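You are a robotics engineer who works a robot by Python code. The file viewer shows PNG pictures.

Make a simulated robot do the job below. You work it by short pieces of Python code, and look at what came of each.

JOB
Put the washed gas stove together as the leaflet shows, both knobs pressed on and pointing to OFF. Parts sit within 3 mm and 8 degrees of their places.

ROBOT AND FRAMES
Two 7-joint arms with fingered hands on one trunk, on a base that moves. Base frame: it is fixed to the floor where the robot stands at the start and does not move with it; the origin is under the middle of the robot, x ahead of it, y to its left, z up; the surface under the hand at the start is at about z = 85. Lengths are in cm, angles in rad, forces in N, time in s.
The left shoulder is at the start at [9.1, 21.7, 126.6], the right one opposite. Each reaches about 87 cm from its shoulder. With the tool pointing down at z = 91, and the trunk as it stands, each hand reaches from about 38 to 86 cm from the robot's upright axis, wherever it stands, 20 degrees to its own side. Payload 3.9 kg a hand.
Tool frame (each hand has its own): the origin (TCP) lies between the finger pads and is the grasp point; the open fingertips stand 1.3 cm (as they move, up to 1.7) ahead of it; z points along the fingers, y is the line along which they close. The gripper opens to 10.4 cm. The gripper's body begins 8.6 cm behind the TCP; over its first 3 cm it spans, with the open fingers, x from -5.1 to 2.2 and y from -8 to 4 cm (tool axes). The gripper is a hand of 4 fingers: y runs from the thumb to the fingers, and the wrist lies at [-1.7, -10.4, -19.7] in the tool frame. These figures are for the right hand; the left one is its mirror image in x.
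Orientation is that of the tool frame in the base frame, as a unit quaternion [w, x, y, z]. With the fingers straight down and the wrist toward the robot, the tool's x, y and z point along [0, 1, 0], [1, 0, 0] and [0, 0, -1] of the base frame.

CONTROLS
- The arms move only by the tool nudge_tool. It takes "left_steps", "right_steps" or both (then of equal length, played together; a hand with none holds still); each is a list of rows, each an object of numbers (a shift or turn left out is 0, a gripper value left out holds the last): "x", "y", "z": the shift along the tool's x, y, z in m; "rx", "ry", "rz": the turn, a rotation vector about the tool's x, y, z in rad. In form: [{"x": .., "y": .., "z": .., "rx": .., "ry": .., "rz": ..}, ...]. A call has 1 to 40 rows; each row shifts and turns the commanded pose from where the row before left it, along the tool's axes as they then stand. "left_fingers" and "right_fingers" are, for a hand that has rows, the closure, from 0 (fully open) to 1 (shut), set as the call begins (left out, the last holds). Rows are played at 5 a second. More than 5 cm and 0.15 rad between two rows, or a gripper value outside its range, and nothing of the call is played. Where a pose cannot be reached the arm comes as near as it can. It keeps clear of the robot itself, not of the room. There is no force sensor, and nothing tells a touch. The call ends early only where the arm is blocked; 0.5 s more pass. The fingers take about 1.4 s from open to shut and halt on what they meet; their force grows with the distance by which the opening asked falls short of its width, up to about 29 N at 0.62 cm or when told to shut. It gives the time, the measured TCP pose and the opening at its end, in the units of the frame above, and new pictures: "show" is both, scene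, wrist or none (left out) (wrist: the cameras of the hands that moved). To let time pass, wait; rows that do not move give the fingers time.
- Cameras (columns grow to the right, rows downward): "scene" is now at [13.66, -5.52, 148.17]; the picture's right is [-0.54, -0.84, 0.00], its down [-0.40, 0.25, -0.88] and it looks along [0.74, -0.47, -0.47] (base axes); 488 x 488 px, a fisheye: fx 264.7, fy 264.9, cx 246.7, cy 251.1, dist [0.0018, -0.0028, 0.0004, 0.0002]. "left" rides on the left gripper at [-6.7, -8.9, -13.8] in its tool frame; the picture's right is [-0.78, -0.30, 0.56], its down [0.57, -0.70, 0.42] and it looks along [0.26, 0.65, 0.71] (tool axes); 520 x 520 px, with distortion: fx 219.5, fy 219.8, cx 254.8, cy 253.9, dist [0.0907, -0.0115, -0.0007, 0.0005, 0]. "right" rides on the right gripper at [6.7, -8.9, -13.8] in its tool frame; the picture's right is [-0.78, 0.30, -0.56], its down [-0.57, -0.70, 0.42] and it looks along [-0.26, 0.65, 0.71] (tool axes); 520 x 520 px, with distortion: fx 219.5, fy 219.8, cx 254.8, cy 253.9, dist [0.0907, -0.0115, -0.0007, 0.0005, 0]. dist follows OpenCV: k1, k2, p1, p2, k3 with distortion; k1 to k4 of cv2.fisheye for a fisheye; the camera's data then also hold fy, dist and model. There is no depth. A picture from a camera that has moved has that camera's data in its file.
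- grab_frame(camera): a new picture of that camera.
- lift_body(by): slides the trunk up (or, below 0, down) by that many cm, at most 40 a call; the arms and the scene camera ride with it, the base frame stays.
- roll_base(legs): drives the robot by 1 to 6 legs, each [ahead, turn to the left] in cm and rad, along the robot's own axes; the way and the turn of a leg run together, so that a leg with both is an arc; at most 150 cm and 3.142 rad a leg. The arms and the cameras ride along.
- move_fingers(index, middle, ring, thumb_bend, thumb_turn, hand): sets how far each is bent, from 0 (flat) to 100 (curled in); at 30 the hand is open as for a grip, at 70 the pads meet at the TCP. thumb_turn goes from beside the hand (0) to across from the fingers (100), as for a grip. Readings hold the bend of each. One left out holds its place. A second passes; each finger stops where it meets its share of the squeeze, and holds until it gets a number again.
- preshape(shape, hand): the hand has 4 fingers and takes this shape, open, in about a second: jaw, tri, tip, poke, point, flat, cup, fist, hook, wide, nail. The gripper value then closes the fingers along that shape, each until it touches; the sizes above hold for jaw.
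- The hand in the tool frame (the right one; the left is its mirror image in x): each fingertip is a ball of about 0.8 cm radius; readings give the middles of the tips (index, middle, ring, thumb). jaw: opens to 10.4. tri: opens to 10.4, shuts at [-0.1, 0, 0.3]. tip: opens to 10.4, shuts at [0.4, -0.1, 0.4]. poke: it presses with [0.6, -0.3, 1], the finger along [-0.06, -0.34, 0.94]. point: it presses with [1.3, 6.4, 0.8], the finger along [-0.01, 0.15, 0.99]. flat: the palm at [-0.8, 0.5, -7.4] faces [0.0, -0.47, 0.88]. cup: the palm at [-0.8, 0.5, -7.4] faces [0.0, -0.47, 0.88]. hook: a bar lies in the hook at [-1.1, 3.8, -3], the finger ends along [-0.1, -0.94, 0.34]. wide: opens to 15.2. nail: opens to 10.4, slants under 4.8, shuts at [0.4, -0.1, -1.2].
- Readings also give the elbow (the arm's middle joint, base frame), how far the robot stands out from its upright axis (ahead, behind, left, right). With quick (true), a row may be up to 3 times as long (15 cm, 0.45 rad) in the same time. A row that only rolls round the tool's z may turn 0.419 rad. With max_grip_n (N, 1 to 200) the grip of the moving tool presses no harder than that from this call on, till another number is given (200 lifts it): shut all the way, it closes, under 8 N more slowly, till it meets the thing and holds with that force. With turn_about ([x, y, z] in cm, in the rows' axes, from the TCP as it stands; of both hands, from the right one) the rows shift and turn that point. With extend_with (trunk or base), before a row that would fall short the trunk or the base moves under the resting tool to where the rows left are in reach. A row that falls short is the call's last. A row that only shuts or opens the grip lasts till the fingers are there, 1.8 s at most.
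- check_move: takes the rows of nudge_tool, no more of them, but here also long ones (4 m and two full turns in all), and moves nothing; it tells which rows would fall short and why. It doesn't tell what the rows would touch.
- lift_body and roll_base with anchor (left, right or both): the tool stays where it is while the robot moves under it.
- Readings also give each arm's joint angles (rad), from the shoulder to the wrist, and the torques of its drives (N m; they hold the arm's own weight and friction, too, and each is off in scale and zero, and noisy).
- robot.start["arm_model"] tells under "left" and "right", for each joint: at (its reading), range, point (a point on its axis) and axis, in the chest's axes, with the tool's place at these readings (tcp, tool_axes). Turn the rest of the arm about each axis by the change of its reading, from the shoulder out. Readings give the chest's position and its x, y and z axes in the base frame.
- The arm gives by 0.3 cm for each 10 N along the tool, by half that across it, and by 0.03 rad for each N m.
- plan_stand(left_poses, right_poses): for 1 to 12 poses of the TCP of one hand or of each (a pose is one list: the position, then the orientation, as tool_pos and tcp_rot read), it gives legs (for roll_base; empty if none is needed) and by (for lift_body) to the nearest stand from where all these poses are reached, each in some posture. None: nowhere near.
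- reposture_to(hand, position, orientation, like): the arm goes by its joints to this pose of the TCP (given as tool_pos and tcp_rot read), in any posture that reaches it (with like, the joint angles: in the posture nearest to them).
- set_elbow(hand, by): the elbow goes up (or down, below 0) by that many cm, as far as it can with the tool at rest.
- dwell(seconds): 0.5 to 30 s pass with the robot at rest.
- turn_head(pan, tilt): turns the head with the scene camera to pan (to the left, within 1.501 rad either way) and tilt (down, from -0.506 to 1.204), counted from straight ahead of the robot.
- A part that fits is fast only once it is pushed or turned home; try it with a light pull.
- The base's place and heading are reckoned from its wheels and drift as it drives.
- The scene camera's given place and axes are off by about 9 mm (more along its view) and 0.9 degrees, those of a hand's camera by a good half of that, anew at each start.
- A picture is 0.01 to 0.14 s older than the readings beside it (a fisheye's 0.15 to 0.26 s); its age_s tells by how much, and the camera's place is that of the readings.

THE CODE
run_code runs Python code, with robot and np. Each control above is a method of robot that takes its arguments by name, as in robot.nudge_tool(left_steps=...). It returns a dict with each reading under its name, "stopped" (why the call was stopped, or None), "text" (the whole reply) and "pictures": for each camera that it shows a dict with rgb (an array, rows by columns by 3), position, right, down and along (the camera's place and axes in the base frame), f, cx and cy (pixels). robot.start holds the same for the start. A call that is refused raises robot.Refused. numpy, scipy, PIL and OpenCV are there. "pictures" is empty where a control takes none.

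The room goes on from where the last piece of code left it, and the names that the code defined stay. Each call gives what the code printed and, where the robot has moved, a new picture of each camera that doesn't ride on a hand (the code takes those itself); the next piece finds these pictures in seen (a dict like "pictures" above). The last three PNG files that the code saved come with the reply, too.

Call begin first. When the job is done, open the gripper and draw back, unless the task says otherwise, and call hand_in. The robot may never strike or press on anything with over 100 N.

Request:
begin()

```text
The code runs in /workdir/runs/start0.
t: 0.0
left_tool_pos: [60.41, 4.33, 113.99]
left_tcp_rot: [0.001, 0.707, 0.708, -0.001]
left_gripper_width: 10.34
left_shape: jaw
left_bend: [30.0, 30.0, 30.0, 30.0, 98.0]
left_fingertips: [[-1.13, 5.91, 0.35], [1.14, 6.03, 0.43], [3.51, 5.96, -0.07], [-0.05, -6.0, 0.1]]
left_joint angles: [1.534, 0.949, -1.155, 1.62, -1.957, 1.367, -2.117]
left_joint torques: [16.39, 5.11, 8.45, 0.83, 0.14, -0.34, 0.01]
left_elbow: [33.73, 36.35, 131.14]
right_tool_pos: [49.55, -35.02, 116.7]
right_tcp_rot: [0.0, 0.707, 0.707, 0.0]
right_gripper_width: 10.35
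right_shape: jaw
right_bend: [30.0, 30.0, 30.0, 30.0, 98.0]
right_fingertips: [[1.13, 5.87, 0.24], [-1.08, 5.99, 0.36], [-3.52, 5.95, 0.08], [-0.05, -6.05, 0.09]]
right_joint angles: [-0.14, 1.686, 0.431, 1.902, -1.581, 1.201, -2.777]
right_joint torques: [7.42, 10.55, 9.17, -1.84, 0.67, -0.74, 0.03]
right_elbow: [8.69, -50.86, 129.09]
trunk travel left (down, up): [-70.0, 24.0]
robot x, y, heading: [0.13, 0.06, 0.001]
stands out: [68.2, 23.5, 43.0, 57.6]
chest position: [-0.02, 0.07, 124.76]
chest axes: [[1.0, 0.0, -0.0002], [0.0, 1.0, 0.0001], [0.0002, -0.0001, 1.0]]
head pan, tilt: [-0.567, 0.492]
at 0 s; pictures: scene
```

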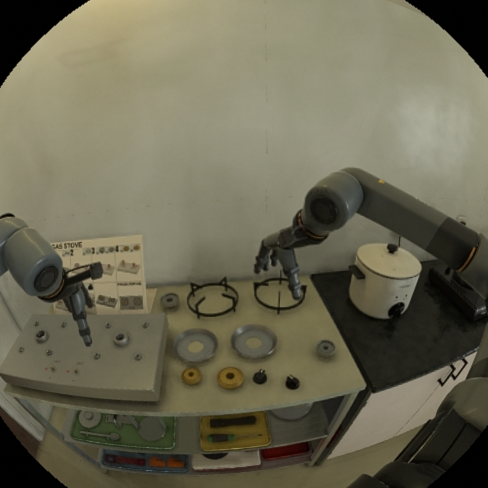

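```python
from PIL import Image
import cv2
def save(p,name,scale=2,crop=None):
    im=Image.fromarray(p['rgb'] if isinstance(p,dict) else p)
    if crop: im=im.crop(crop)
    im=im.resize((int(im.width*scale),int(im.height*scale)),Image.LANCZOS)
    im.save(name)
print(robot.start.keys())
print(robot.start['arm_model'])
P={}
for c in ['scene','left','right']:
    r=robot.grab_frame(camera=c)
    P[c]=r['pictures'][c]
    print({k:v for k,v in P[c].items() if k!='rgb'})
    save(P[c],c+'.png')
```

```text
dict_keys(['stopped', 'text', 't', 'left_tool_pos', 'left_tcp_rot', 'left_gripper_width', 'left_shape', 'left_bend', 'left_fingertips', 'left_joint angles', 'left_joint torques', 'left_elbow', 'right_tool_pos', 'right_tcp_rot', 'right_gripper_width', 'right_shape', 'right_bend', 'right_fingertips', 'right_joint angles', 'right_joint torques', 'right_elbow', 'trunk travel left (down, up)', 'robot x, y, heading', 'stands out', 'chest position', 'chest axes', 'head pan, tilt', 'pictures', 'arm_model'])
{'left': {'at': [1.53414, 0.94894, -1.15488, 1.61914, -1.95704, 1.36642, -2.11639], 'range': [[-1.15192, 2.96706], [-0.40143, 2.56563], [-2.56563, 2.56563], [0.03491, 2.51327], [-2.86234, 2.86234], [-2.00713, 2.00713], [-3.00197, 3.00197]], 'point': [[6.98, 15.37, 0.01], [9.03, 21.73, 1.9], [15.94, 26.82, 3.2], [33.74, 36.27, 6.71], [41.95, 28.76, 8.74], [49.99, 6.17, 8.91], [53.3, 6.17, 4.52]], 'axis': [[0.0001, -0.9554, -0.2954], [0.0365, -0.2952, 0.9547], [-0.7962, -0.5859, -0.1507], [0.2106, -0.0349, -0.9769], [-0.528, 0.837, -0.1437], [0.6828, 0.519, 0.5142], [-0.6017, 0.0002, 0.7987]], 'slides': [False, False, False, False, False, False, False], 'tcp': [60.43, 4.49, -10.75], 'tool_axes': [[0.0001, 1.0, -0.0001], [1.0, -0.0001, -0.0002], [-0.0002, -0.0001, -1.0]]}, 'right':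 {'at': [-0.1398, 1.68564, 0.43057, 1.90293, -1.58092, 1.20166, -2.77752], 'range': [[-1.15192, 2.96706], [-0.40143, 2.56563], [-2.56563, 2.56563], [0.03491, 2.51327], [-2.86234, 2.86234], [-2.00713, 2.00713], [-3.00197, 3.00197]], 'point': [[6.98, -15.34, 0.01], [6.69, -22.29, 0.03], [6.47, -30.9, 1.04], [8.8, -50.97, 4.26], [19.62, -50.13, 7.45], [39.02, -36.67, 11.6], [42.33, -36.67, 7.21]], 'axis': [[-0.0001, -0.9553, 0.2956], [-0.9903, 0.0412, 0.1329], [-0.0257, -0.9929, 0.1164], [-0.2891, 0.1189, 0.9499], [0.913, 0.3325, 0.2363], [-0.2849, 0.9343, -0.2143], [0.6018, 0.0003, -0.7986]], 'slides': [False, False, False, False, False, False, False], 'tcp': [49.47, -34.98, -8.05], 'tool_axes': [[-0.0006, 1.0, 0.0], [1.0, 0.0006, 0.0], [0.0, 0.0, -1.0]]}}
{'position': array([ 13.66,  -5.52, 148.17]), 'right': array([-0.5378, -0.8431,  0.    ]), 'down': array([-0.3991,  0.2546, -0.8809]), 'along': array([ 0.7426, -0.4737, -0.4734]), 'f': 264.7, 'cx': 246.7, 'cy': 251.1, 'fy': 264.9, 'dist': array([ 0.0018, -0.0028,  0.0004,  0.0002]), 'model': 'fisheye', 'age_s': 0.178}
{'position': array([ 51.67,  -2.18, 127.65]), 'right': array([-0.2965, -0.7753, -0.5577]), 'down': array([-0.7019,  0.5729, -0.4233]), 'along': array([ 0.6478,  0.2659, -0.7139]), 'f': 219.5, 'cx': 254.8, 'cy': 253.9, 'fy': 219.8, 'dist': array([ 0.0907, -0.0115, -0.0007,  0.0005,  0.    ]), 'model': 'radial', 'age_s': 0.092}
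{'position': array([ 40.59, -28.21, 130.43]), 'right': array([ 0.2987, -0.775 ,  0.5569]), 'down': array([-0.701 , -0.5741, -0.423 ]), 'along': array([ 0.6475, -0.264 , -0.7148]), 'f': 219.5, 'cx': 254.8, 'cy': 253.9, 'fy': 219.8, 'dist': array([ 0.0907, -0.0115, -0.0007,  0.0005,  0.    ]), 'model': 'radial', 'age_s': 0.086}
at 0 s; pictures: scene.png, left.png, right.png
```

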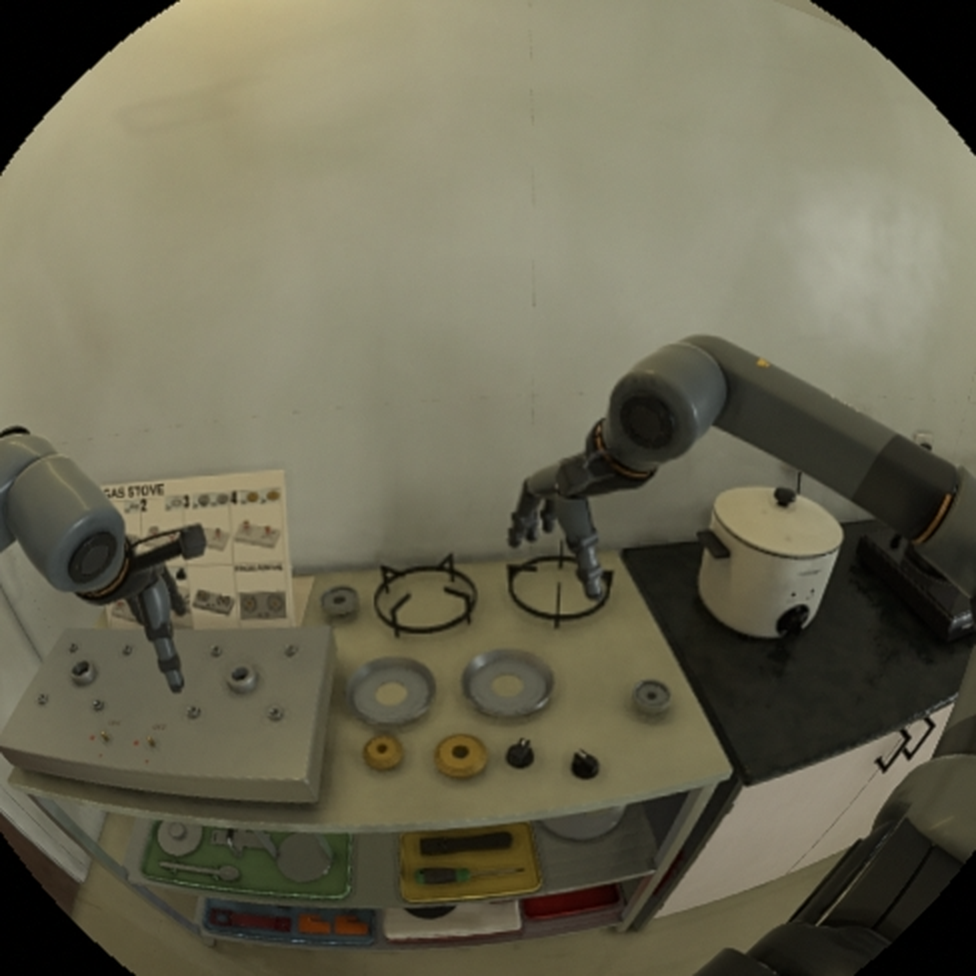

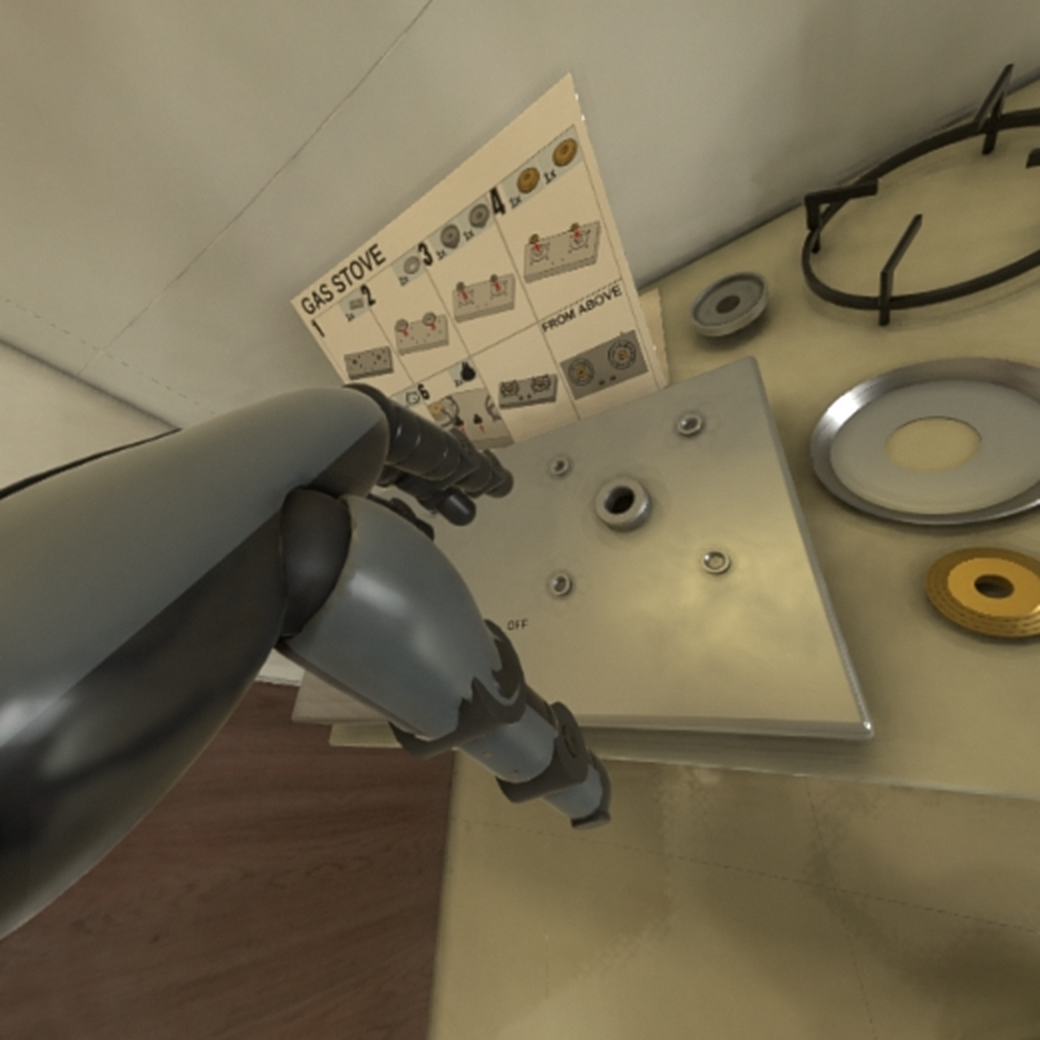

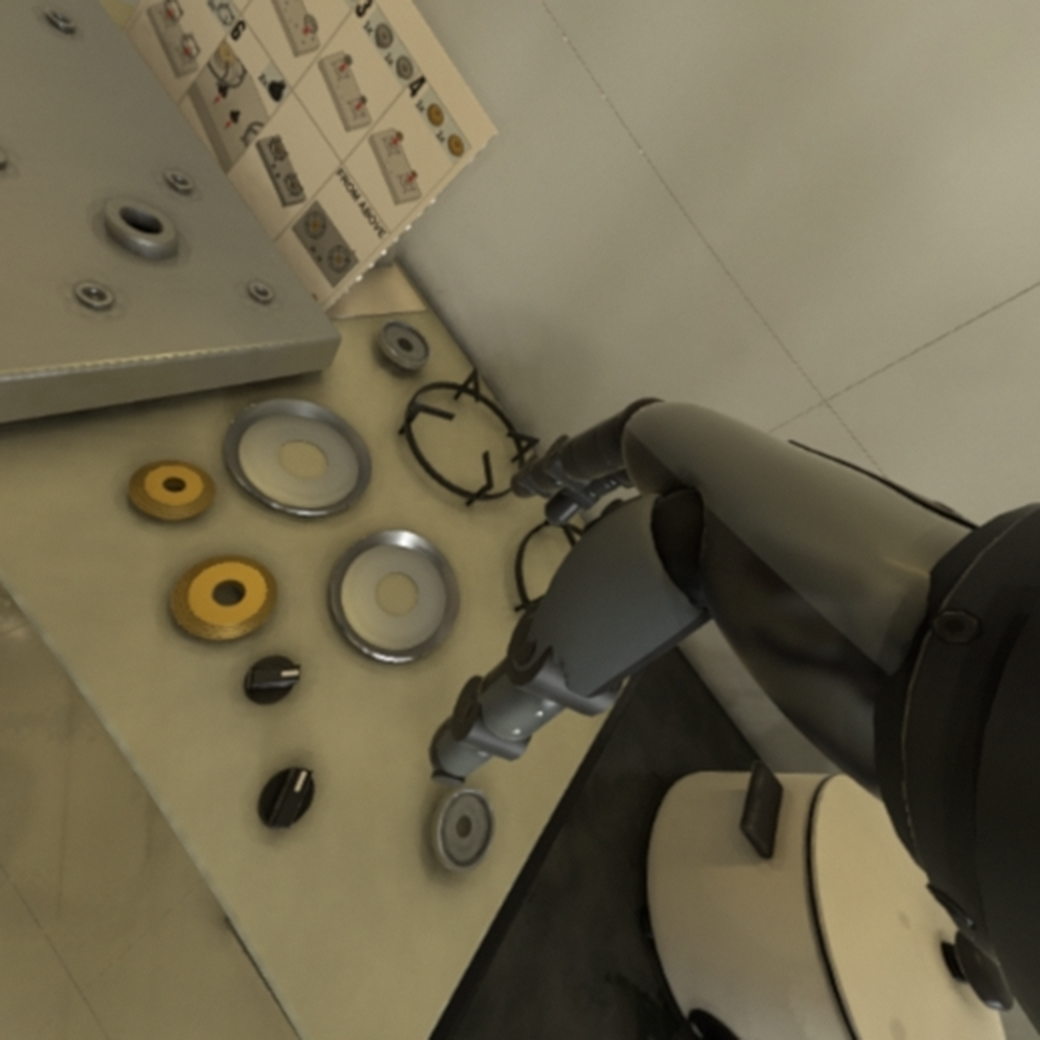

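```python
from scipy.spatial.transform import Rotation as Rot, Slerp
np.set_printoptions(precision=3,suppress=True,linewidth=160)
def Kof(p): return np.array([[p['f'],0,p['cx']],[0,p['fy'],p['cy']],[0,0,1.]])
def Rof(p):
    R=np.stack([p['right'],p['down'],p['along']],1)
    u,s,vt=np.linalg.svd(R); return u@vt
def ray(p,uv):
    uv=np.array(uv,float).reshape(-1,1,2)
    if p['model']=='fisheye':
        n=cv2.fisheye.undistortPoints(uv,Kof(p),np.array(p['dist'],float))
    else:
        n=cv2.undistortPointsIter(uv,Kof(p),np.array(p['dist'],float),None,None,(3,100,1e-9))
    n=n.reshape(-1,2); d=np.c_[n,np.ones(len(n))]@Rof(p).T
    return d/np.linalg.norm(d,axis=1,keepdims=True)
def onz(p,uv,z):
    d=ray(p,uv); t=(z-p['position'][2])/d[:,2]
    return np.squeeze(p['position']+d*t[:,None])
def proj(p,X):
    X=np.array(X,float).reshape(-1,3); c=(X-p['position'])@Rof(p)
    if p['model']=='fisheye':
        uv,_=cv2.fisheye.projectPoints(c.reshape(-1,1,3),np.zeros(3),np.zeros(3),Kof(p),np.array(p['dist'],float))
    else:
        uv,_=cv2.projectPoints(c,np.zeros(3),np.zeros(3),Kof(p),np.array(p['dist'],float))
    return np.squeeze(uv)
def tri(obs):
    A=np.zeros((3,3));b=np.zeros(3);L=[]
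    for p,uv in obs:
        d=ray(p,uv)[0];M=np.eye(3)-np.outer(d,d);A+=M;b+=M@p['position'];L.append((M,p['position']))
    X=np.linalg.solve(A,b)
    return X,[round(float(np.linalg.norm(M@(X-o))),2) for M,o in L]
h=lambda u,v:(u/2-.25,v/2-.25)
S,L,Rr=P['scene'],P['left'],P['right']
print('right burner',tri([(S,h(241,674)),(L,h(622,498)),(Rr,h(142,218))]))
print('socket BR',tri([(S,h(292,650)),(L,h(690,423)),(Rr,h(261,291))]))
print('socket FR',tri([(S,h(276,713)),(L,h(715,560)),(Rr,h(95,294))]))
print('tray1',tri([(S,h(391,694)),(L,h(933,443)),(Rr,h(303,458))]))
print('leaf TR',tri([(S,h(284,470)),(L,h(570,73)),(Rr,h(497,132))]))
print('leaf BR',tri([(S,h(294,626)),(L,h(668,385)),(Rr,h(330,308))]))
print('base1',tri([(S,h(340,600)),(L,h(728,303)),(Rr,h(404,345))]))
print('cap small',tri([(S,h(383,749)),(L,h(992,585)),(Rr,h(174,484))]))
for n,uv in dict(tray2=(398,593),cap2=(228,592),k1=(272,680),k2=(287,797),base2=(463,827),sup1=(465,440)).items():
    print(n,onz(Rr,h(*uv),86))
for n,uv in dict(lb=(82,668),st1=(104,736),st2=(152,742),fl=(0,745),bl=(65,629),br=(333,626),fr=(308,783)).items():
    print(n,onz(S,h(*uv),91))
```

```text
right burner (array([74.942, -0.144, 93.879]), [0.57, 0.29, 0.29])
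socket BR (array([78.192, -8.735, 92.56 ]), [0.82, 0.51, 0.36])
socket FR (array([66.513, -3.183, 92.442]), [0.55, 0.23, 0.38])
tray1 (array([ 68.881, -20.906,  85.238]), [0.76, 0.27, 0.56])
leaf TR (array([101.836, -17.083, 111.328]), [0.58, 0.73, 0.58])
leaf BR (array([ 89.181, -11.068,  87.173]), [0.56, 0.45, 0.18])
base1 (array([ 92.07 , -20.652,  87.922]), [0.95, 0.77, 0.51])
cap small (array([ 58.742, -15.267,  86.357]), [0.66, 0.1, 0.58])
tray2 [ 61.362 -36.629  86.   ]
cap2 [ 53.582 -23.86   86.   ]
k1 [ 49.203 -31.049  86.   ]
k2 [ 42.888 -37.035  86.   ]
base2 [ 45.932 -52.526  86.   ]
sup1 [ 86.225 -34.233  86.   ]
lb [90.928 28.699 91.   ]
st1 [73.315 24.011 91.   ]
st2 [69.365 15.894 91.   ]
fl [77.5 45.2 91. ]
bl [104.473  33.765  91.   ]
br [ 81.44  -17.297  91.   ]
fr [54.075 -4.06  91.   ]
at 0 s; pictures: none, as the robot has not moved
```

```python
ST=dict(robot.start)
def upd(r):
    for k,v in r.items():
        if k not in('pictures','text'): ST[k]=v
    return r
def q2R(q): return Rot.from_quat([q[1],q[2],q[3],q[0]]).as_matrix()
def R2q(R):
    q=Rot.from_matrix(R).as_quat(); return [float(q[3]),float(q[0]),float(q[1]),float(q[2])]
def pose(hd): return np.array(ST[hd+'_tool_pos'],float),q2R(ST[hd+'_tcp_rot'])
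R0=np.array([[0,1,0],[1,0,0],[0,0,-1.]]).T
def Rz(a): return Rot.from_euler('z',a,degrees=True).as_matrix()
def Rx(a): return Rot.from_euler('x',a,degrees=True).as_matrix()
def Ry(a): return Rot.from_euler('y',a,degrees=True).as_matrix()
def down(yaw=0,pitch=0,roll=0):
    # pitch>0: fingers point forward (tool z toward tool y); roll about tool y
    return Rz(yaw)@R0@Rx(-pitch)@Ry(roll)
def mkrows(p0,Ra,p1,Rb,step=4.0,rstep=0.12,n=None):
    ang=np.linalg.norm(Rot.from_matrix(Ra.T@Rb).as_rotvec())
    if n is None: n=max(1,int(np.ceil(np.linalg.norm(p1-p0)/step)),int(np.ceil(ang/rstep)))
    rv=Rot.from_matrix(Ra.T@Rb).as_rotvec()/n
    rows=[];R=Ra.copy()
    for i in range(n):
        d=R.T@((p1-p0)/n)/100
        rows.append(dict(x=float(d[0]),y=float(d[1]),z=float(d[2]),rx=float(rv[0]),ry=float(rv[1]),rz=float(rv[2])))
        R=R@Rot.from_rotvec(rv).as_matrix()
    return rows
def chk(hd,p,R,frm=None):
    p0,Ra=pose(hd)
    rows=[]
    for (pp,RR) in (frm or [])+[(p,R)]:
        rows+=mkrows(p0,Ra,np.array(pp,float),RR,step=10,rstep=0.3); p0,Ra=np.array(pp,float),RR
    r=robot.check_move(**{hd+'_steps':rows}); return r['text']
def go(hd,p=None,R=None,step=4.0,rstep=0.12,show='none',verbose=True,**kw):
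    p0,Ra=pose(hd)
    p=p0 if p is None else np.array(p,float); R=Ra if R is None else R
    rows=mkrows(p0,Ra,p,R,step,rstep)
    for i in range(0,len(rows),40):
        r=upd(robot.nudge_tool(**{hd+'_steps':rows[i:i+40]},show=show,**kw))
        if r['stopped']: print('STOPPED',r['stopped']); break
    p2,R2=pose(hd)
    if verbose: print(hd,'at',p2,'err',p2-p,'rot err %.3f'%np.linalg.norm(Rot.from_matrix(R.T@R2).as_rotvec()),'w',ST[hd+'_gripper_width'],'t',ST['t'])
    return r
def grab(c):
    r=robot.grab_frame(camera=c); p=r['pictures'][c]
    return p
print(chk('left',[88,16,110],down(-20)))
print(chk('left',[82,18,112],down(-20,15)))
print(chk('left',[84,22,112],down(0,20)))
```

```text
left hand would fall short: row 3, 4 (row 3: joint 7 at its end (1 is at the shoulder); short by 3.5 cm and 0.035 rad; no clear posture reaches the last pose from here; it does with the base 20.0 cm ahead and 0.0 to the left; with extend_with the robot looks for a place from which the rows are in reach)
left fingertips at the last pose, as now bent (base frame): [[93.2, 13.0, 109.7], [94.1, 15.1, 109.6], [94.9, 17.3, 110.0], [82.4, 18.2, 109.9]]
left hand would fall short: row 3 (row 3: joint 7 at its end (1 is at the shoulder); short by 4.4 cm and 0.087 rad; another posture of the arm reaches the last pose; with extend_with the robot looks for a place from which the rows are in reach)
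left fingertips at the last pose, as now bent (base frame): [[87.1, 15.0, 113.2], [88.0, 17.1, 113.2], [88.7, 19.4, 113.6], [76.6, 20.1, 110.4]]
every row is in reach
left fingertips at the last pose, as now bent (base frame): [[89.7, 20.9, 113.7], [89.8, 23.2, 113.7], [89.7, 25.6, 114.1], [78.5, 22.1, 109.9]]
at 0 s; pictures: scene
```

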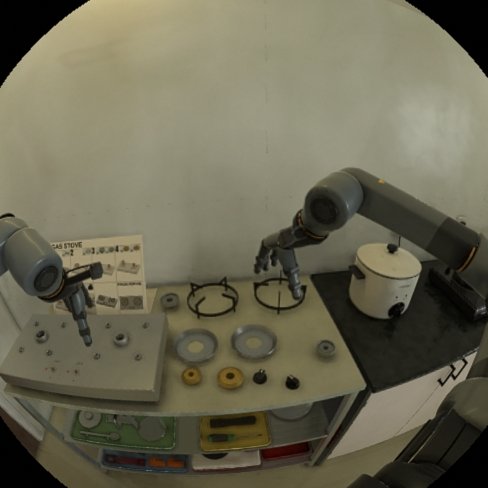

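```python
r=go('left',[84,22,110],down(0,20))
L1=grab('left'); save(L1,'l.png',2)
```

```text
left at [ 84.33  22.09 109.82] err [ 0.33  0.09 -0.18] rot err 0.005 w 10.34 t 2.2
at 2 s; pictures: scene, l.png
```

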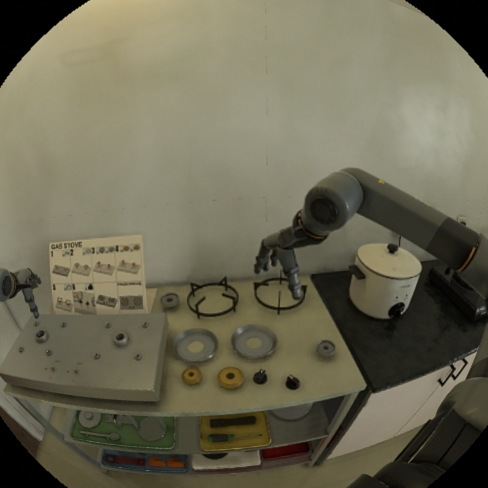

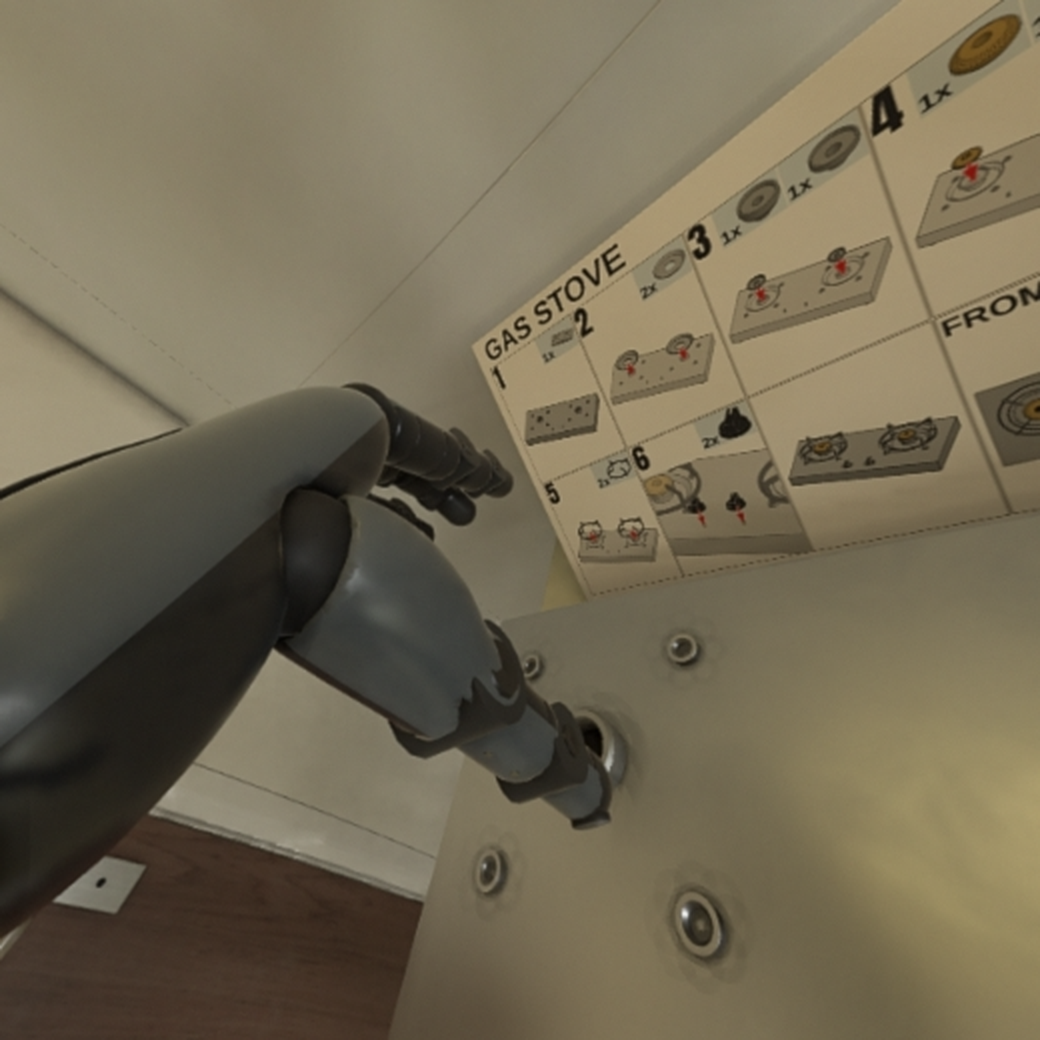

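```python
print('TL',tri([(L,h(290,300)),(L1,h(472,346))]))
print(chk('left',[84,8,108],down(0,20)))
r=go('left',[84,8,108],down(0,20))
L2=grab('left'); save(L2,'l.png',2)
```

```text
TL (array([119.371,  20.899, 112.245]), [0.1, 0.1])
every row is in reach
left fingertips at the last pose, as now bent (base frame): [[89.4, 6.9, 110.0], [89.5, 9.2, 109.9], [89.4, 11.6, 110.3], [78.1, 8.0, 106.1]]
left at [ 83.76   8.16 107.82] err [-0.24  0.16 -0.18] rot err 0.001 w 10.34 t 3.6
at 4 s; pictures: scene, l.png
```

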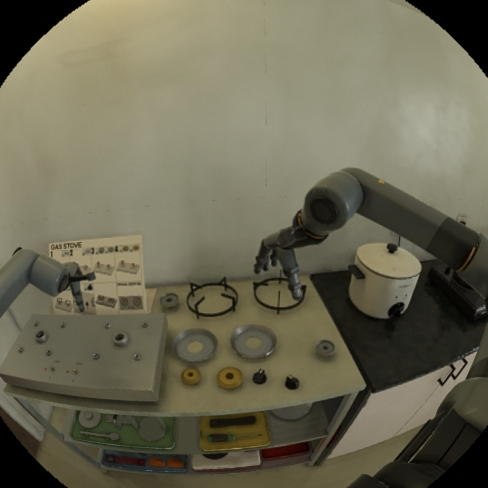

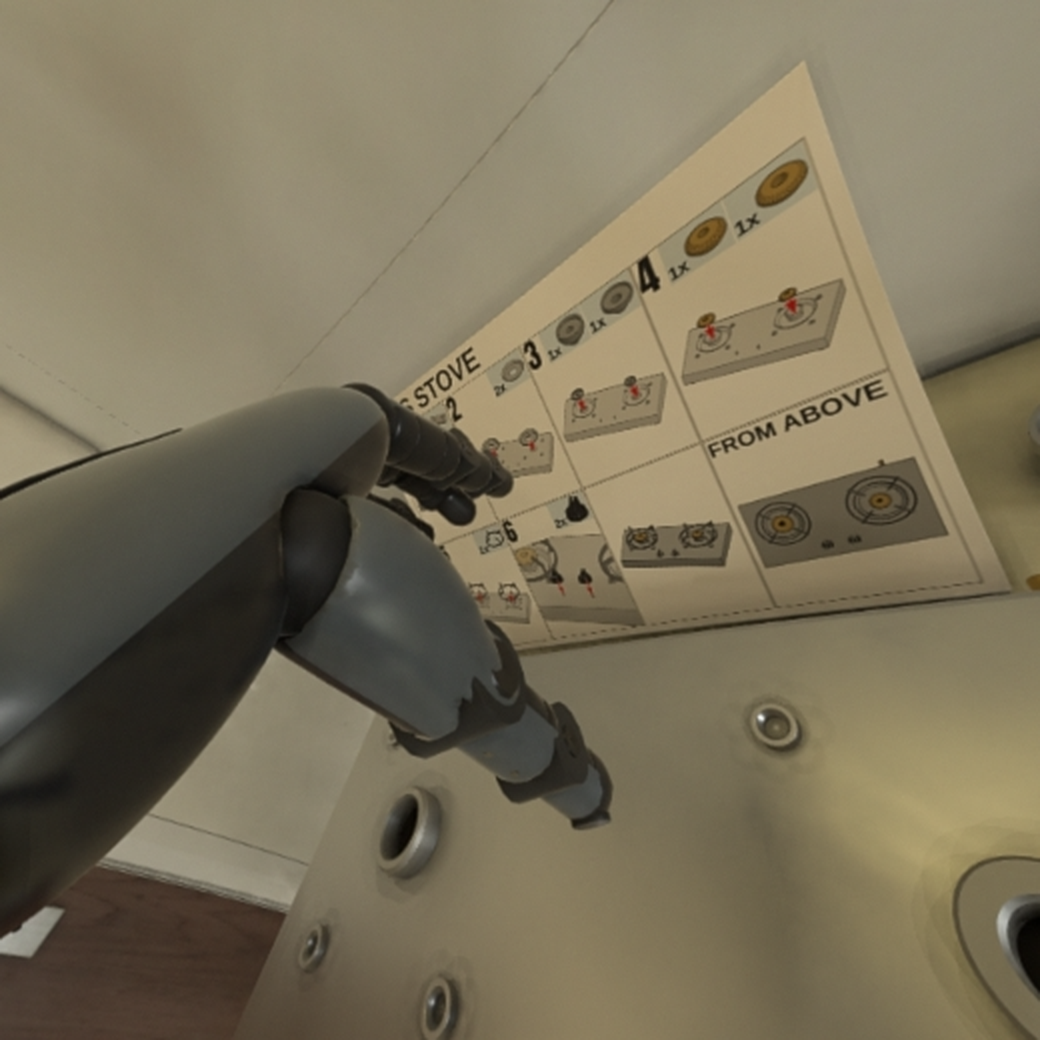

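```python
def warp(p,O,ex,ey,W,H,res):
    # O: top-left 3D point; ex, ey unit vectors; W,H cm; res px/cm
    u,v=np.meshgrid((np.arange(int(W*res))+.5)/res,(np.arange(int(H*res))+.5)/res)
    X=np.array(O)+u[...,None]*np.array(ex)+v[...,None]*np.array(ey)
    c=(X.reshape(-1,3)-p['position'])@Rof(p)
    x=c[:,0]/c[:,2];y=c[:,1]/c[:,2];r2=x*x+y*y;D=p['dist']
    if p['model']=='fisheye':
        r=np.sqrt(r2)+1e-12;th=np.arctan2(np.hypot(c[:,0],c[:,1]),c[:,2]);td=th*(1+D[0]*th**2+D[1]*th**4+D[2]*th**6+D[3]*th**8)
        rr=np.hypot(c[:,0],c[:,1])+1e-12
        xd=c[:,0]/rr*td;yd=c[:,1]/rr*td;bad=th>1.5
    else:
        k=1+D[0]*r2+D[1]*r2**2+D[4]*r2**3
        xd=x*k+2*D[2]*x*y+D[3]*(r2+2*x*x);yd=y*k+D[2]*(r2+2*y*y)+2*D[3]*x*y;bad=(c[:,2]<=0)|(r2>4)
    mx=(xd*p['f']+p['cx']);my=(yd*p['fy']+p['cy']);mx[bad]=-10;my[bad]=-10
    return cv2.remap(p['rgb'],mx.reshape(u.shape).astype('f4'),my.reshape(u.shape).astype('f4'),cv2.INTER_CUBIC)
TR,e=tri([(L,h(570,73)),(Rr,h(497,132)),(L2,h(804,62))]);print(TR,e)
BR,e=tri([(L,h(668,385)),(Rr,h(330,308)),(L2,h(1010,592))]);print(BR,e)
TL=np.array([119.371,20.899,112.245])
ex=(TR-TL);print(np.linalg.norm(ex));ex/=np.linalg.norm(ex);ey=BR-TR;print(np.linalg.norm(ey));ey-=ex*(ey@ex);ey/=np.linalg.norm(ey)
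print(ex,ey)
LF=(TL,ex,ey)
save(warp(L1,TL-ex-ey,ex,ey,44,32,28),'a.png',1)
save(warp(L2,TL-ex-ey,ex,ey,44,32,28),'b.png',1)
```

```text
[102.011 -16.782 111.481] [0.41, 0.76, 0.36]
[ 88.798 -10.583  86.888] [0.48, 0.51, 0.9]
41.494482975834835
28.596776739743078
[-0.418 -0.908 -0.018] [-0.457  0.228 -0.86 ]
at 4 s; pictures: a.png, b.png
```

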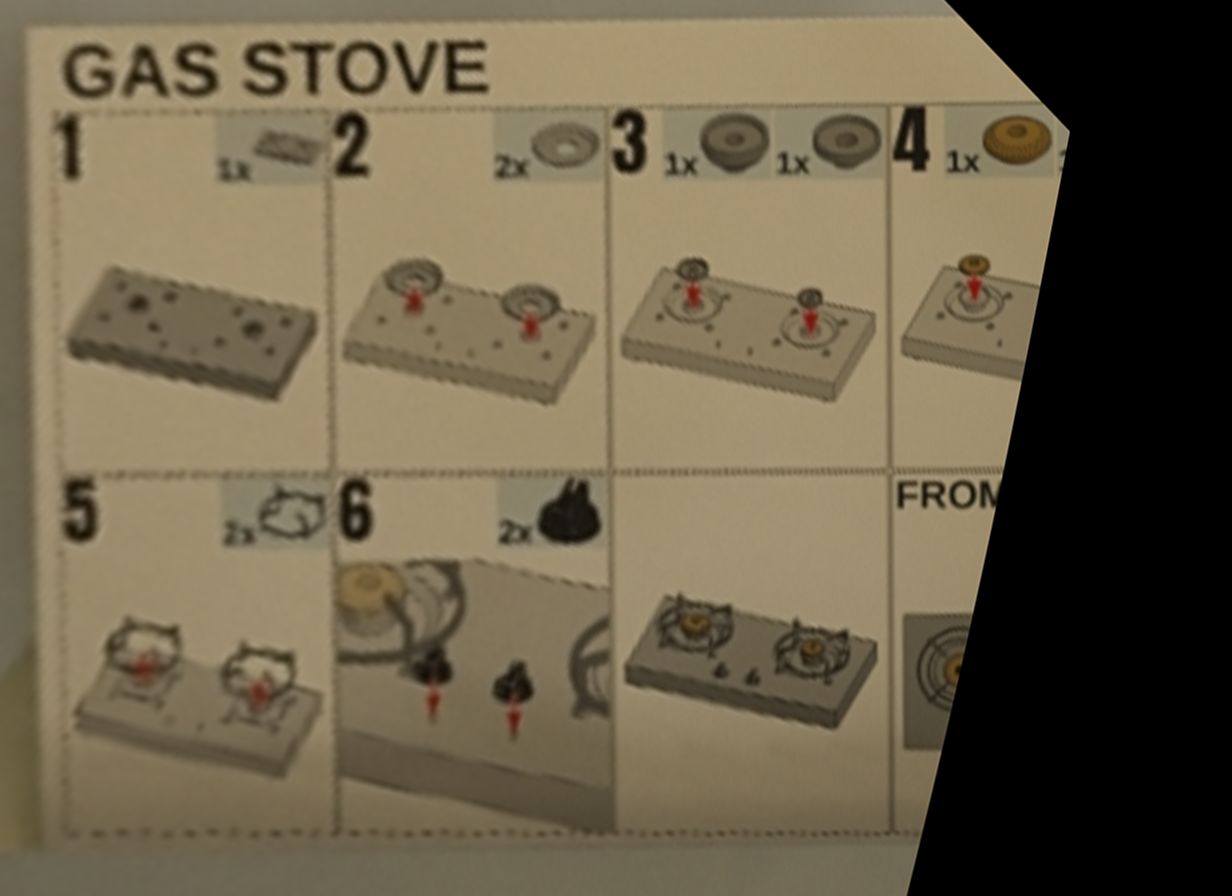

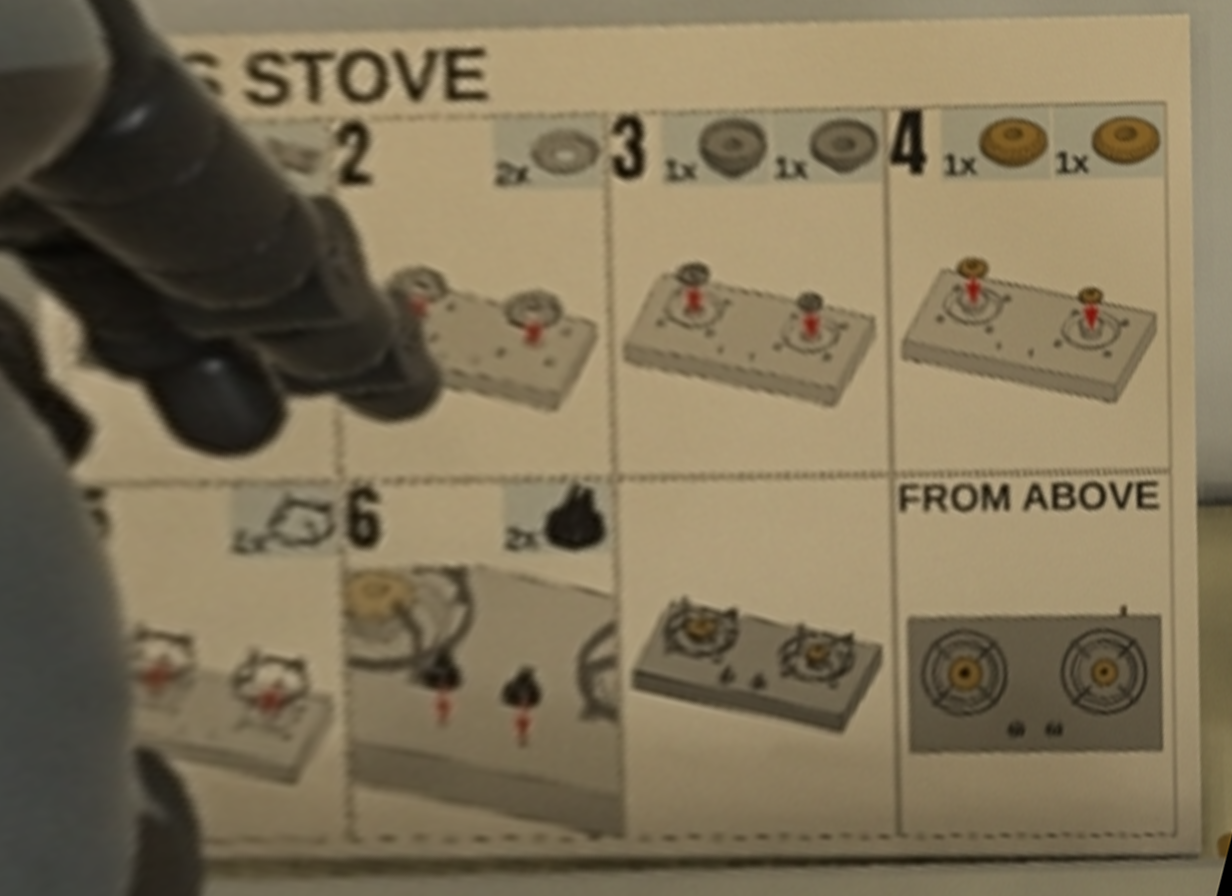

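```python
r=go('left',[76,14,115],down(0,10))
r=go('left',[60,28,116],down(0,0))
L3=grab('left'); save(L3,'l.png',2)
r=upd(robot.turn_head(pan=-0.2,tilt=1.2)); S1=r['pictures']['scene']; save(S1,'s.png',2)
print(ST['stands out'],ST['left_joint angles'])
```

```text
left at [ 75.81  13.94 115.3 ] err [-0.19 -0.06  0.3 ] rot err 0.005 w 10.34 t 5.0
left at [ 60.36  28.22 116.08] err [0.36 0.22 0.08] rot err 0.005 w 10.34 t 6.9
[68.1, 23.5, 54.6, 57.6] [1.316, 1.539, -1.077, 1.676, -1.649, 1.127, -2.635]
at 8 s; pictures: scene, l.png, s.png
```

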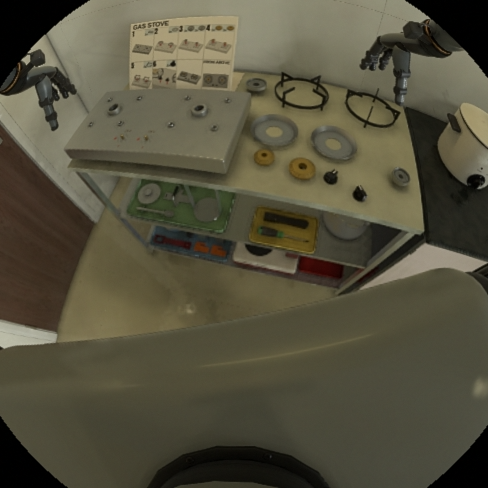

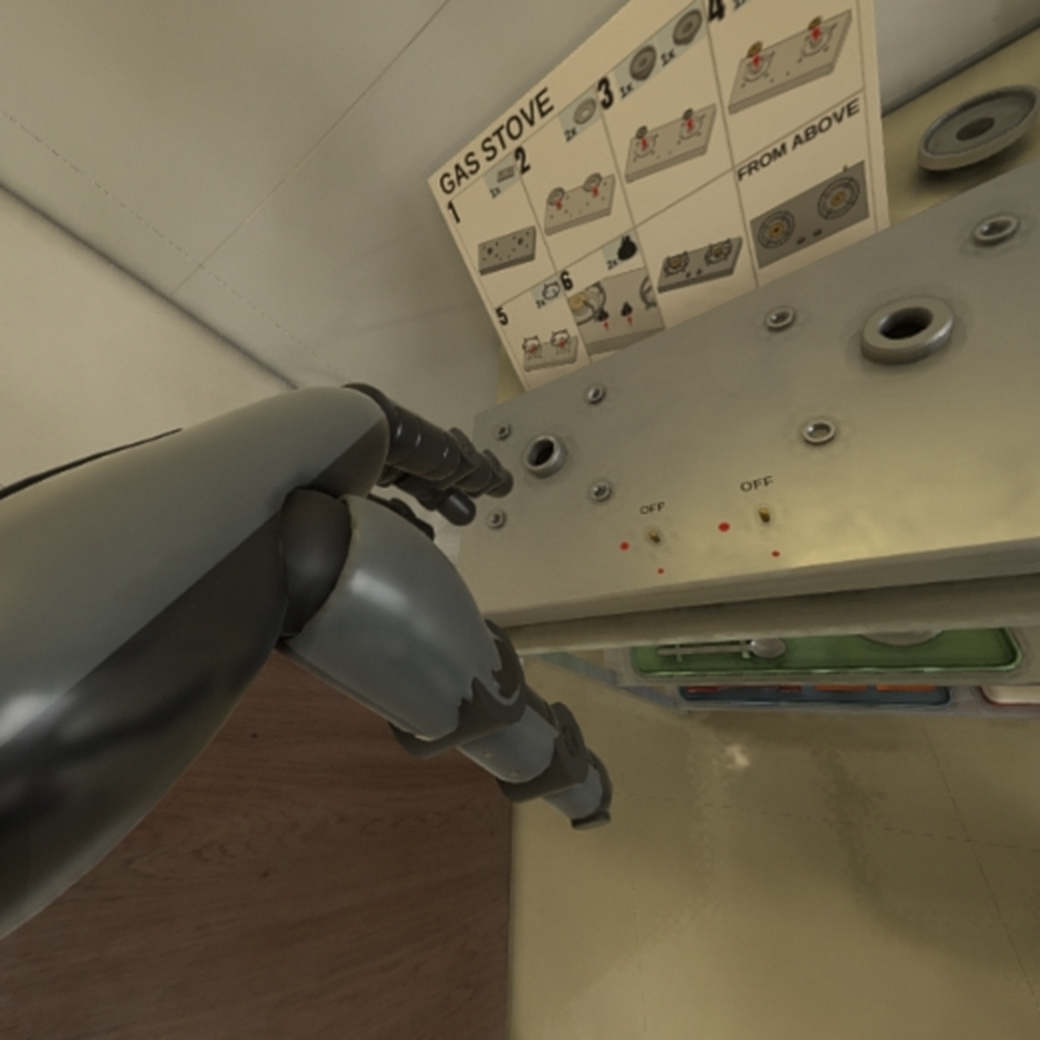

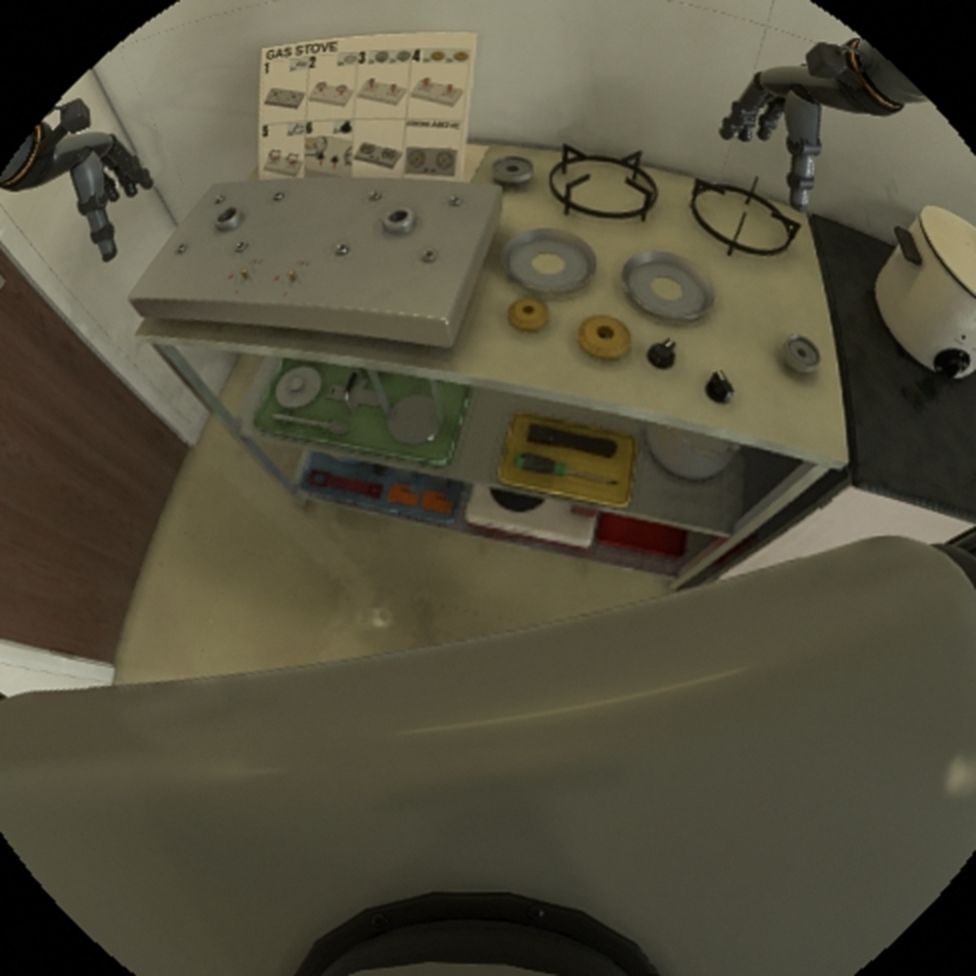

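```python
print('wall',onz(S1,[h(190,445),h(115,665)],0),'leg',onz(S1,[h(303,500),h(675,583)],0))
CAM={'right':dict(p=np.array([6.7,-8.9,-13.8]),R=None),'left':dict(p=np.array([-6.7,-8.9,-13.8]),R=None)}
def grab(c):
    r=robot.grab_frame(camera=c); p=dict(r['pictures'][c]); upd(r)
    p['cam']=c
    if c!='scene': p['tp'],p['tR']=pose(c)
    p['nom']=(p['position'].copy(),Rof(p))
    return p
for c in ['right','left']:
    p=grab(c); CAM[c]['p']=p['tR'].T@(p['position']-p['tp']); CAM[c]['R']=p['tR'].T@Rof(p); print(CAM[c])
def lookpos(hd,X,R,dist,uv=None):
    if uv is None: uv=(170,250) if hd=='right' else (350,250)
    d=np.array([(uv[0]-254.8)/219.5,(uv[1]-253.9)/219.8,1]);d/=np.linalg.norm(d)
    return np.array(X)-R@(CAM[hd]['p']+CAM[hd]['R']@d*dist)
for X,R in [([60,-30,86],down(0,0)),([60,-30,86],down(0,-20)),([60,-30,86],down(-30,0)),([60,-30,86],down(30,0))]:
    print(lookpos('right',X,R,28))
print(robot.grab_frame(camera='right').keys())
```

```text
wall [[106.837  85.682   0.   ]
 [ 35.091 116.5     0.   ]] leg [[ 77.698  44.148   0.   ]
 [ 31.161 -57.904   0.   ]]
{'p': array([  6.82,  -8.84, -13.79]), 'R': array([[-0.775, -0.574, -0.264],
       [ 0.299, -0.701,  0.647],
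       [-0.557,  0.423,  0.715]])}
{'p': array([ -6.737,  -8.77 , -13.765]), 'R': array([[-0.776,  0.572,  0.267],
       [-0.295, -0.702,  0.648],
       [ 0.558,  0.424,  0.713]])}
[ 54.622 -38.01   96.302]
[ 58.47 -38.01  97.52]
[ 51.337 -34.247  96.302]
[ 59.347 -39.626  96.302]
dict_keys(['stopped', 'text', 'taken', 'pictures'])
at 8 s; pictures: none, as the robot has not moved
```

```python
V=[]
def view(hd,p,R,**kw):
    r=go(hd,p,R,**kw)
    robot.dwell(seconds=0.5)
    r=upd(robot.dwell(seconds=0.5))
    q=grab(hd); V.append(q)
    print(len(V)-1,q['tp'],q['tR'].T@(q['position']-q['tp']),Rot.from_matrix(CAM[hd]['R'].T@q['tR'].T@Rof(q)).as_rotvec())
    return q
print(chk('right',[55,-38,99],down(0,0)))
q=view('right',[55,-38,99],down(0,0)); save(q,'a.png')
print(chk('right',[46,-42,97],down(-30,0)))
q=view('right',[46,-42,97],down(-30,0)); save(q,'b.png')
print(ST['right_joint angles'])
```

```text
every row is in reach
right fingertips at the last pose, as now bent (base frame): [[60.9, -36.7, 98.7], [61.0, -39.0, 98.6], [60.9, -41.4, 99.0], [49.0, -38.0, 98.9]]
right at [ 54.99 -38.06  98.94] err [-0.01 -0.06 -0.06] rot err 0.000 w 10.37 t 9.9
0 [ 55.03 -38.08  98.92] [  6.74  -8.83 -13.82] [-0.001  0.     0.001]
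every row is in reach
right fingertips at the last pose, as now bent (base frame): [[51.7, -43.8, 96.8], [50.7, -45.8, 96.7], [49.5, -47.9, 97.1], [40.8, -38.9, 97.0]]
right at [ 46.08 -41.63  96.93] err [ 0.08  0.37 -0.07] rot err 0.006 w 10.37 t 12.4
1 [ 45.95 -41.89  97.04] [  6.894  -8.974 -13.696] [0.002 0.001 0.004]
[-0.23, 2.07, -0.159, 2.028, -1.998, 0.703, -1.798]
at 13 s; pictures: scene, a.png, b.png
```

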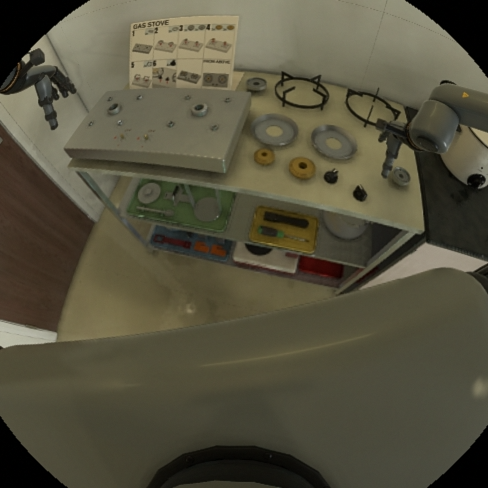

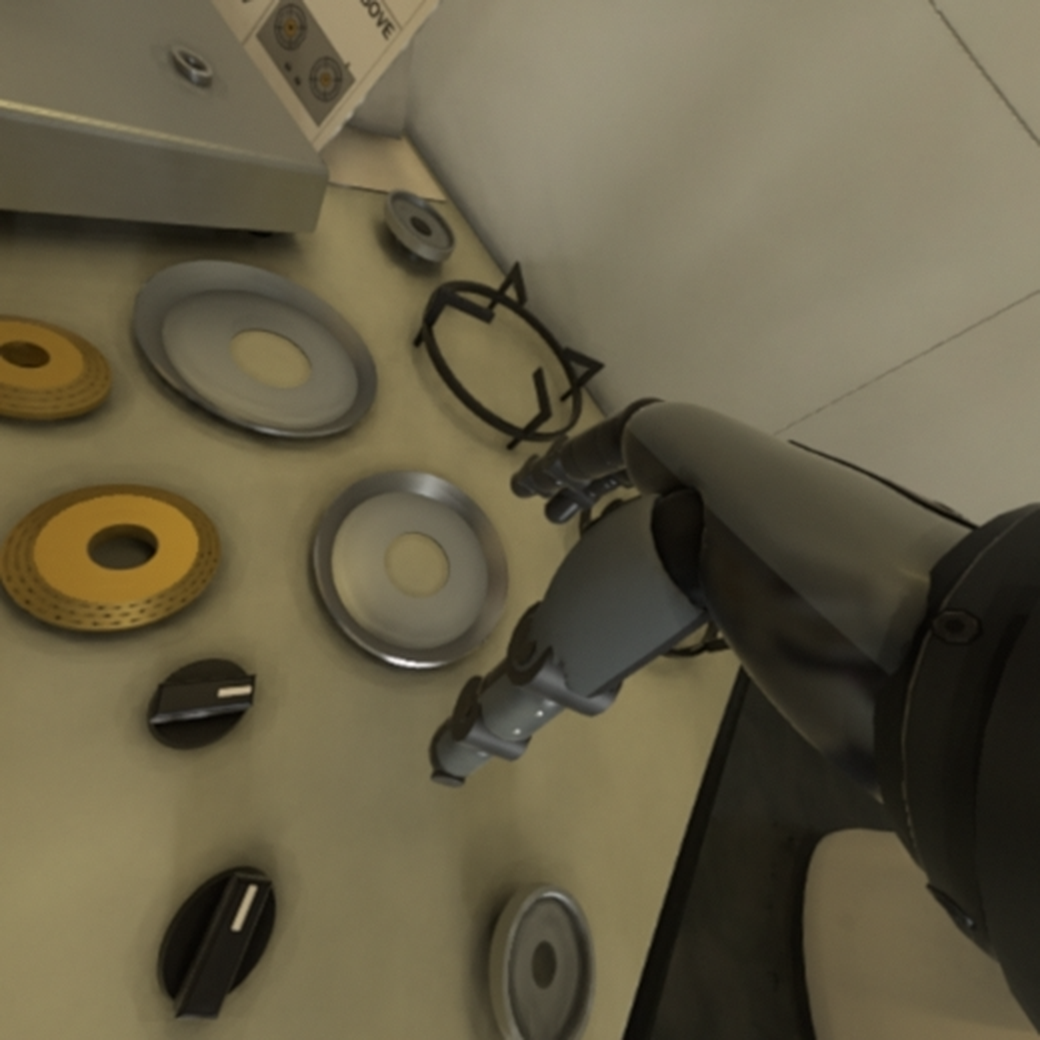

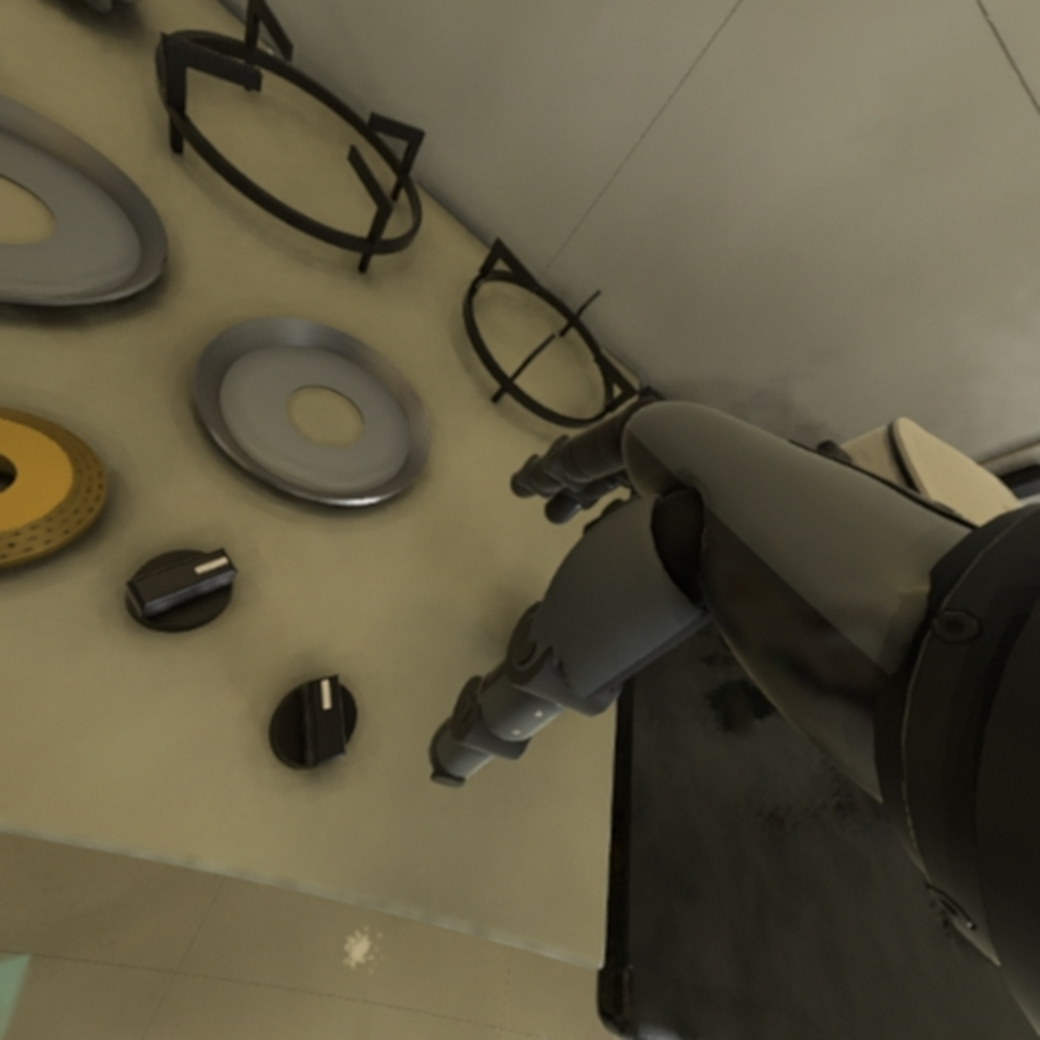

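```python
r=go('right',[46,-35,115],down(-20,0))
print(chk('right',[42,-30,115],down(-20,-25)))
q=view('right',[42,-30,115],down(-20,-25)); save(q,'a.png')
print(ST['right_joint angles'])
```

```text
right at [ 45.88 -35.01 115.06] err [-0.12 -0.01  0.06] rot err 0.007 w 10.37 t 14.8
every row is in reach
right fingertips at the last pose, as now bent (base frame): [[47.4, -30.5, 112.2], [46.7, -32.7, 112.1], [46.0, -35.0, 112.4], [37.0, -28.0, 117.4]]
right at [ 42.09 -30.   114.89] err [ 0.09  0.   -0.11] rot err 0.005 w 10.37 t 16.1
2 [ 42.09 -29.88 114.82] [  6.955  -8.891 -13.748] [-0.001  0.003  0.003]
[-0.005, 2.164, 0.086, 1.941, -1.129, 1.274, -2.409]
at 17 s; pictures: scene, a.png
```

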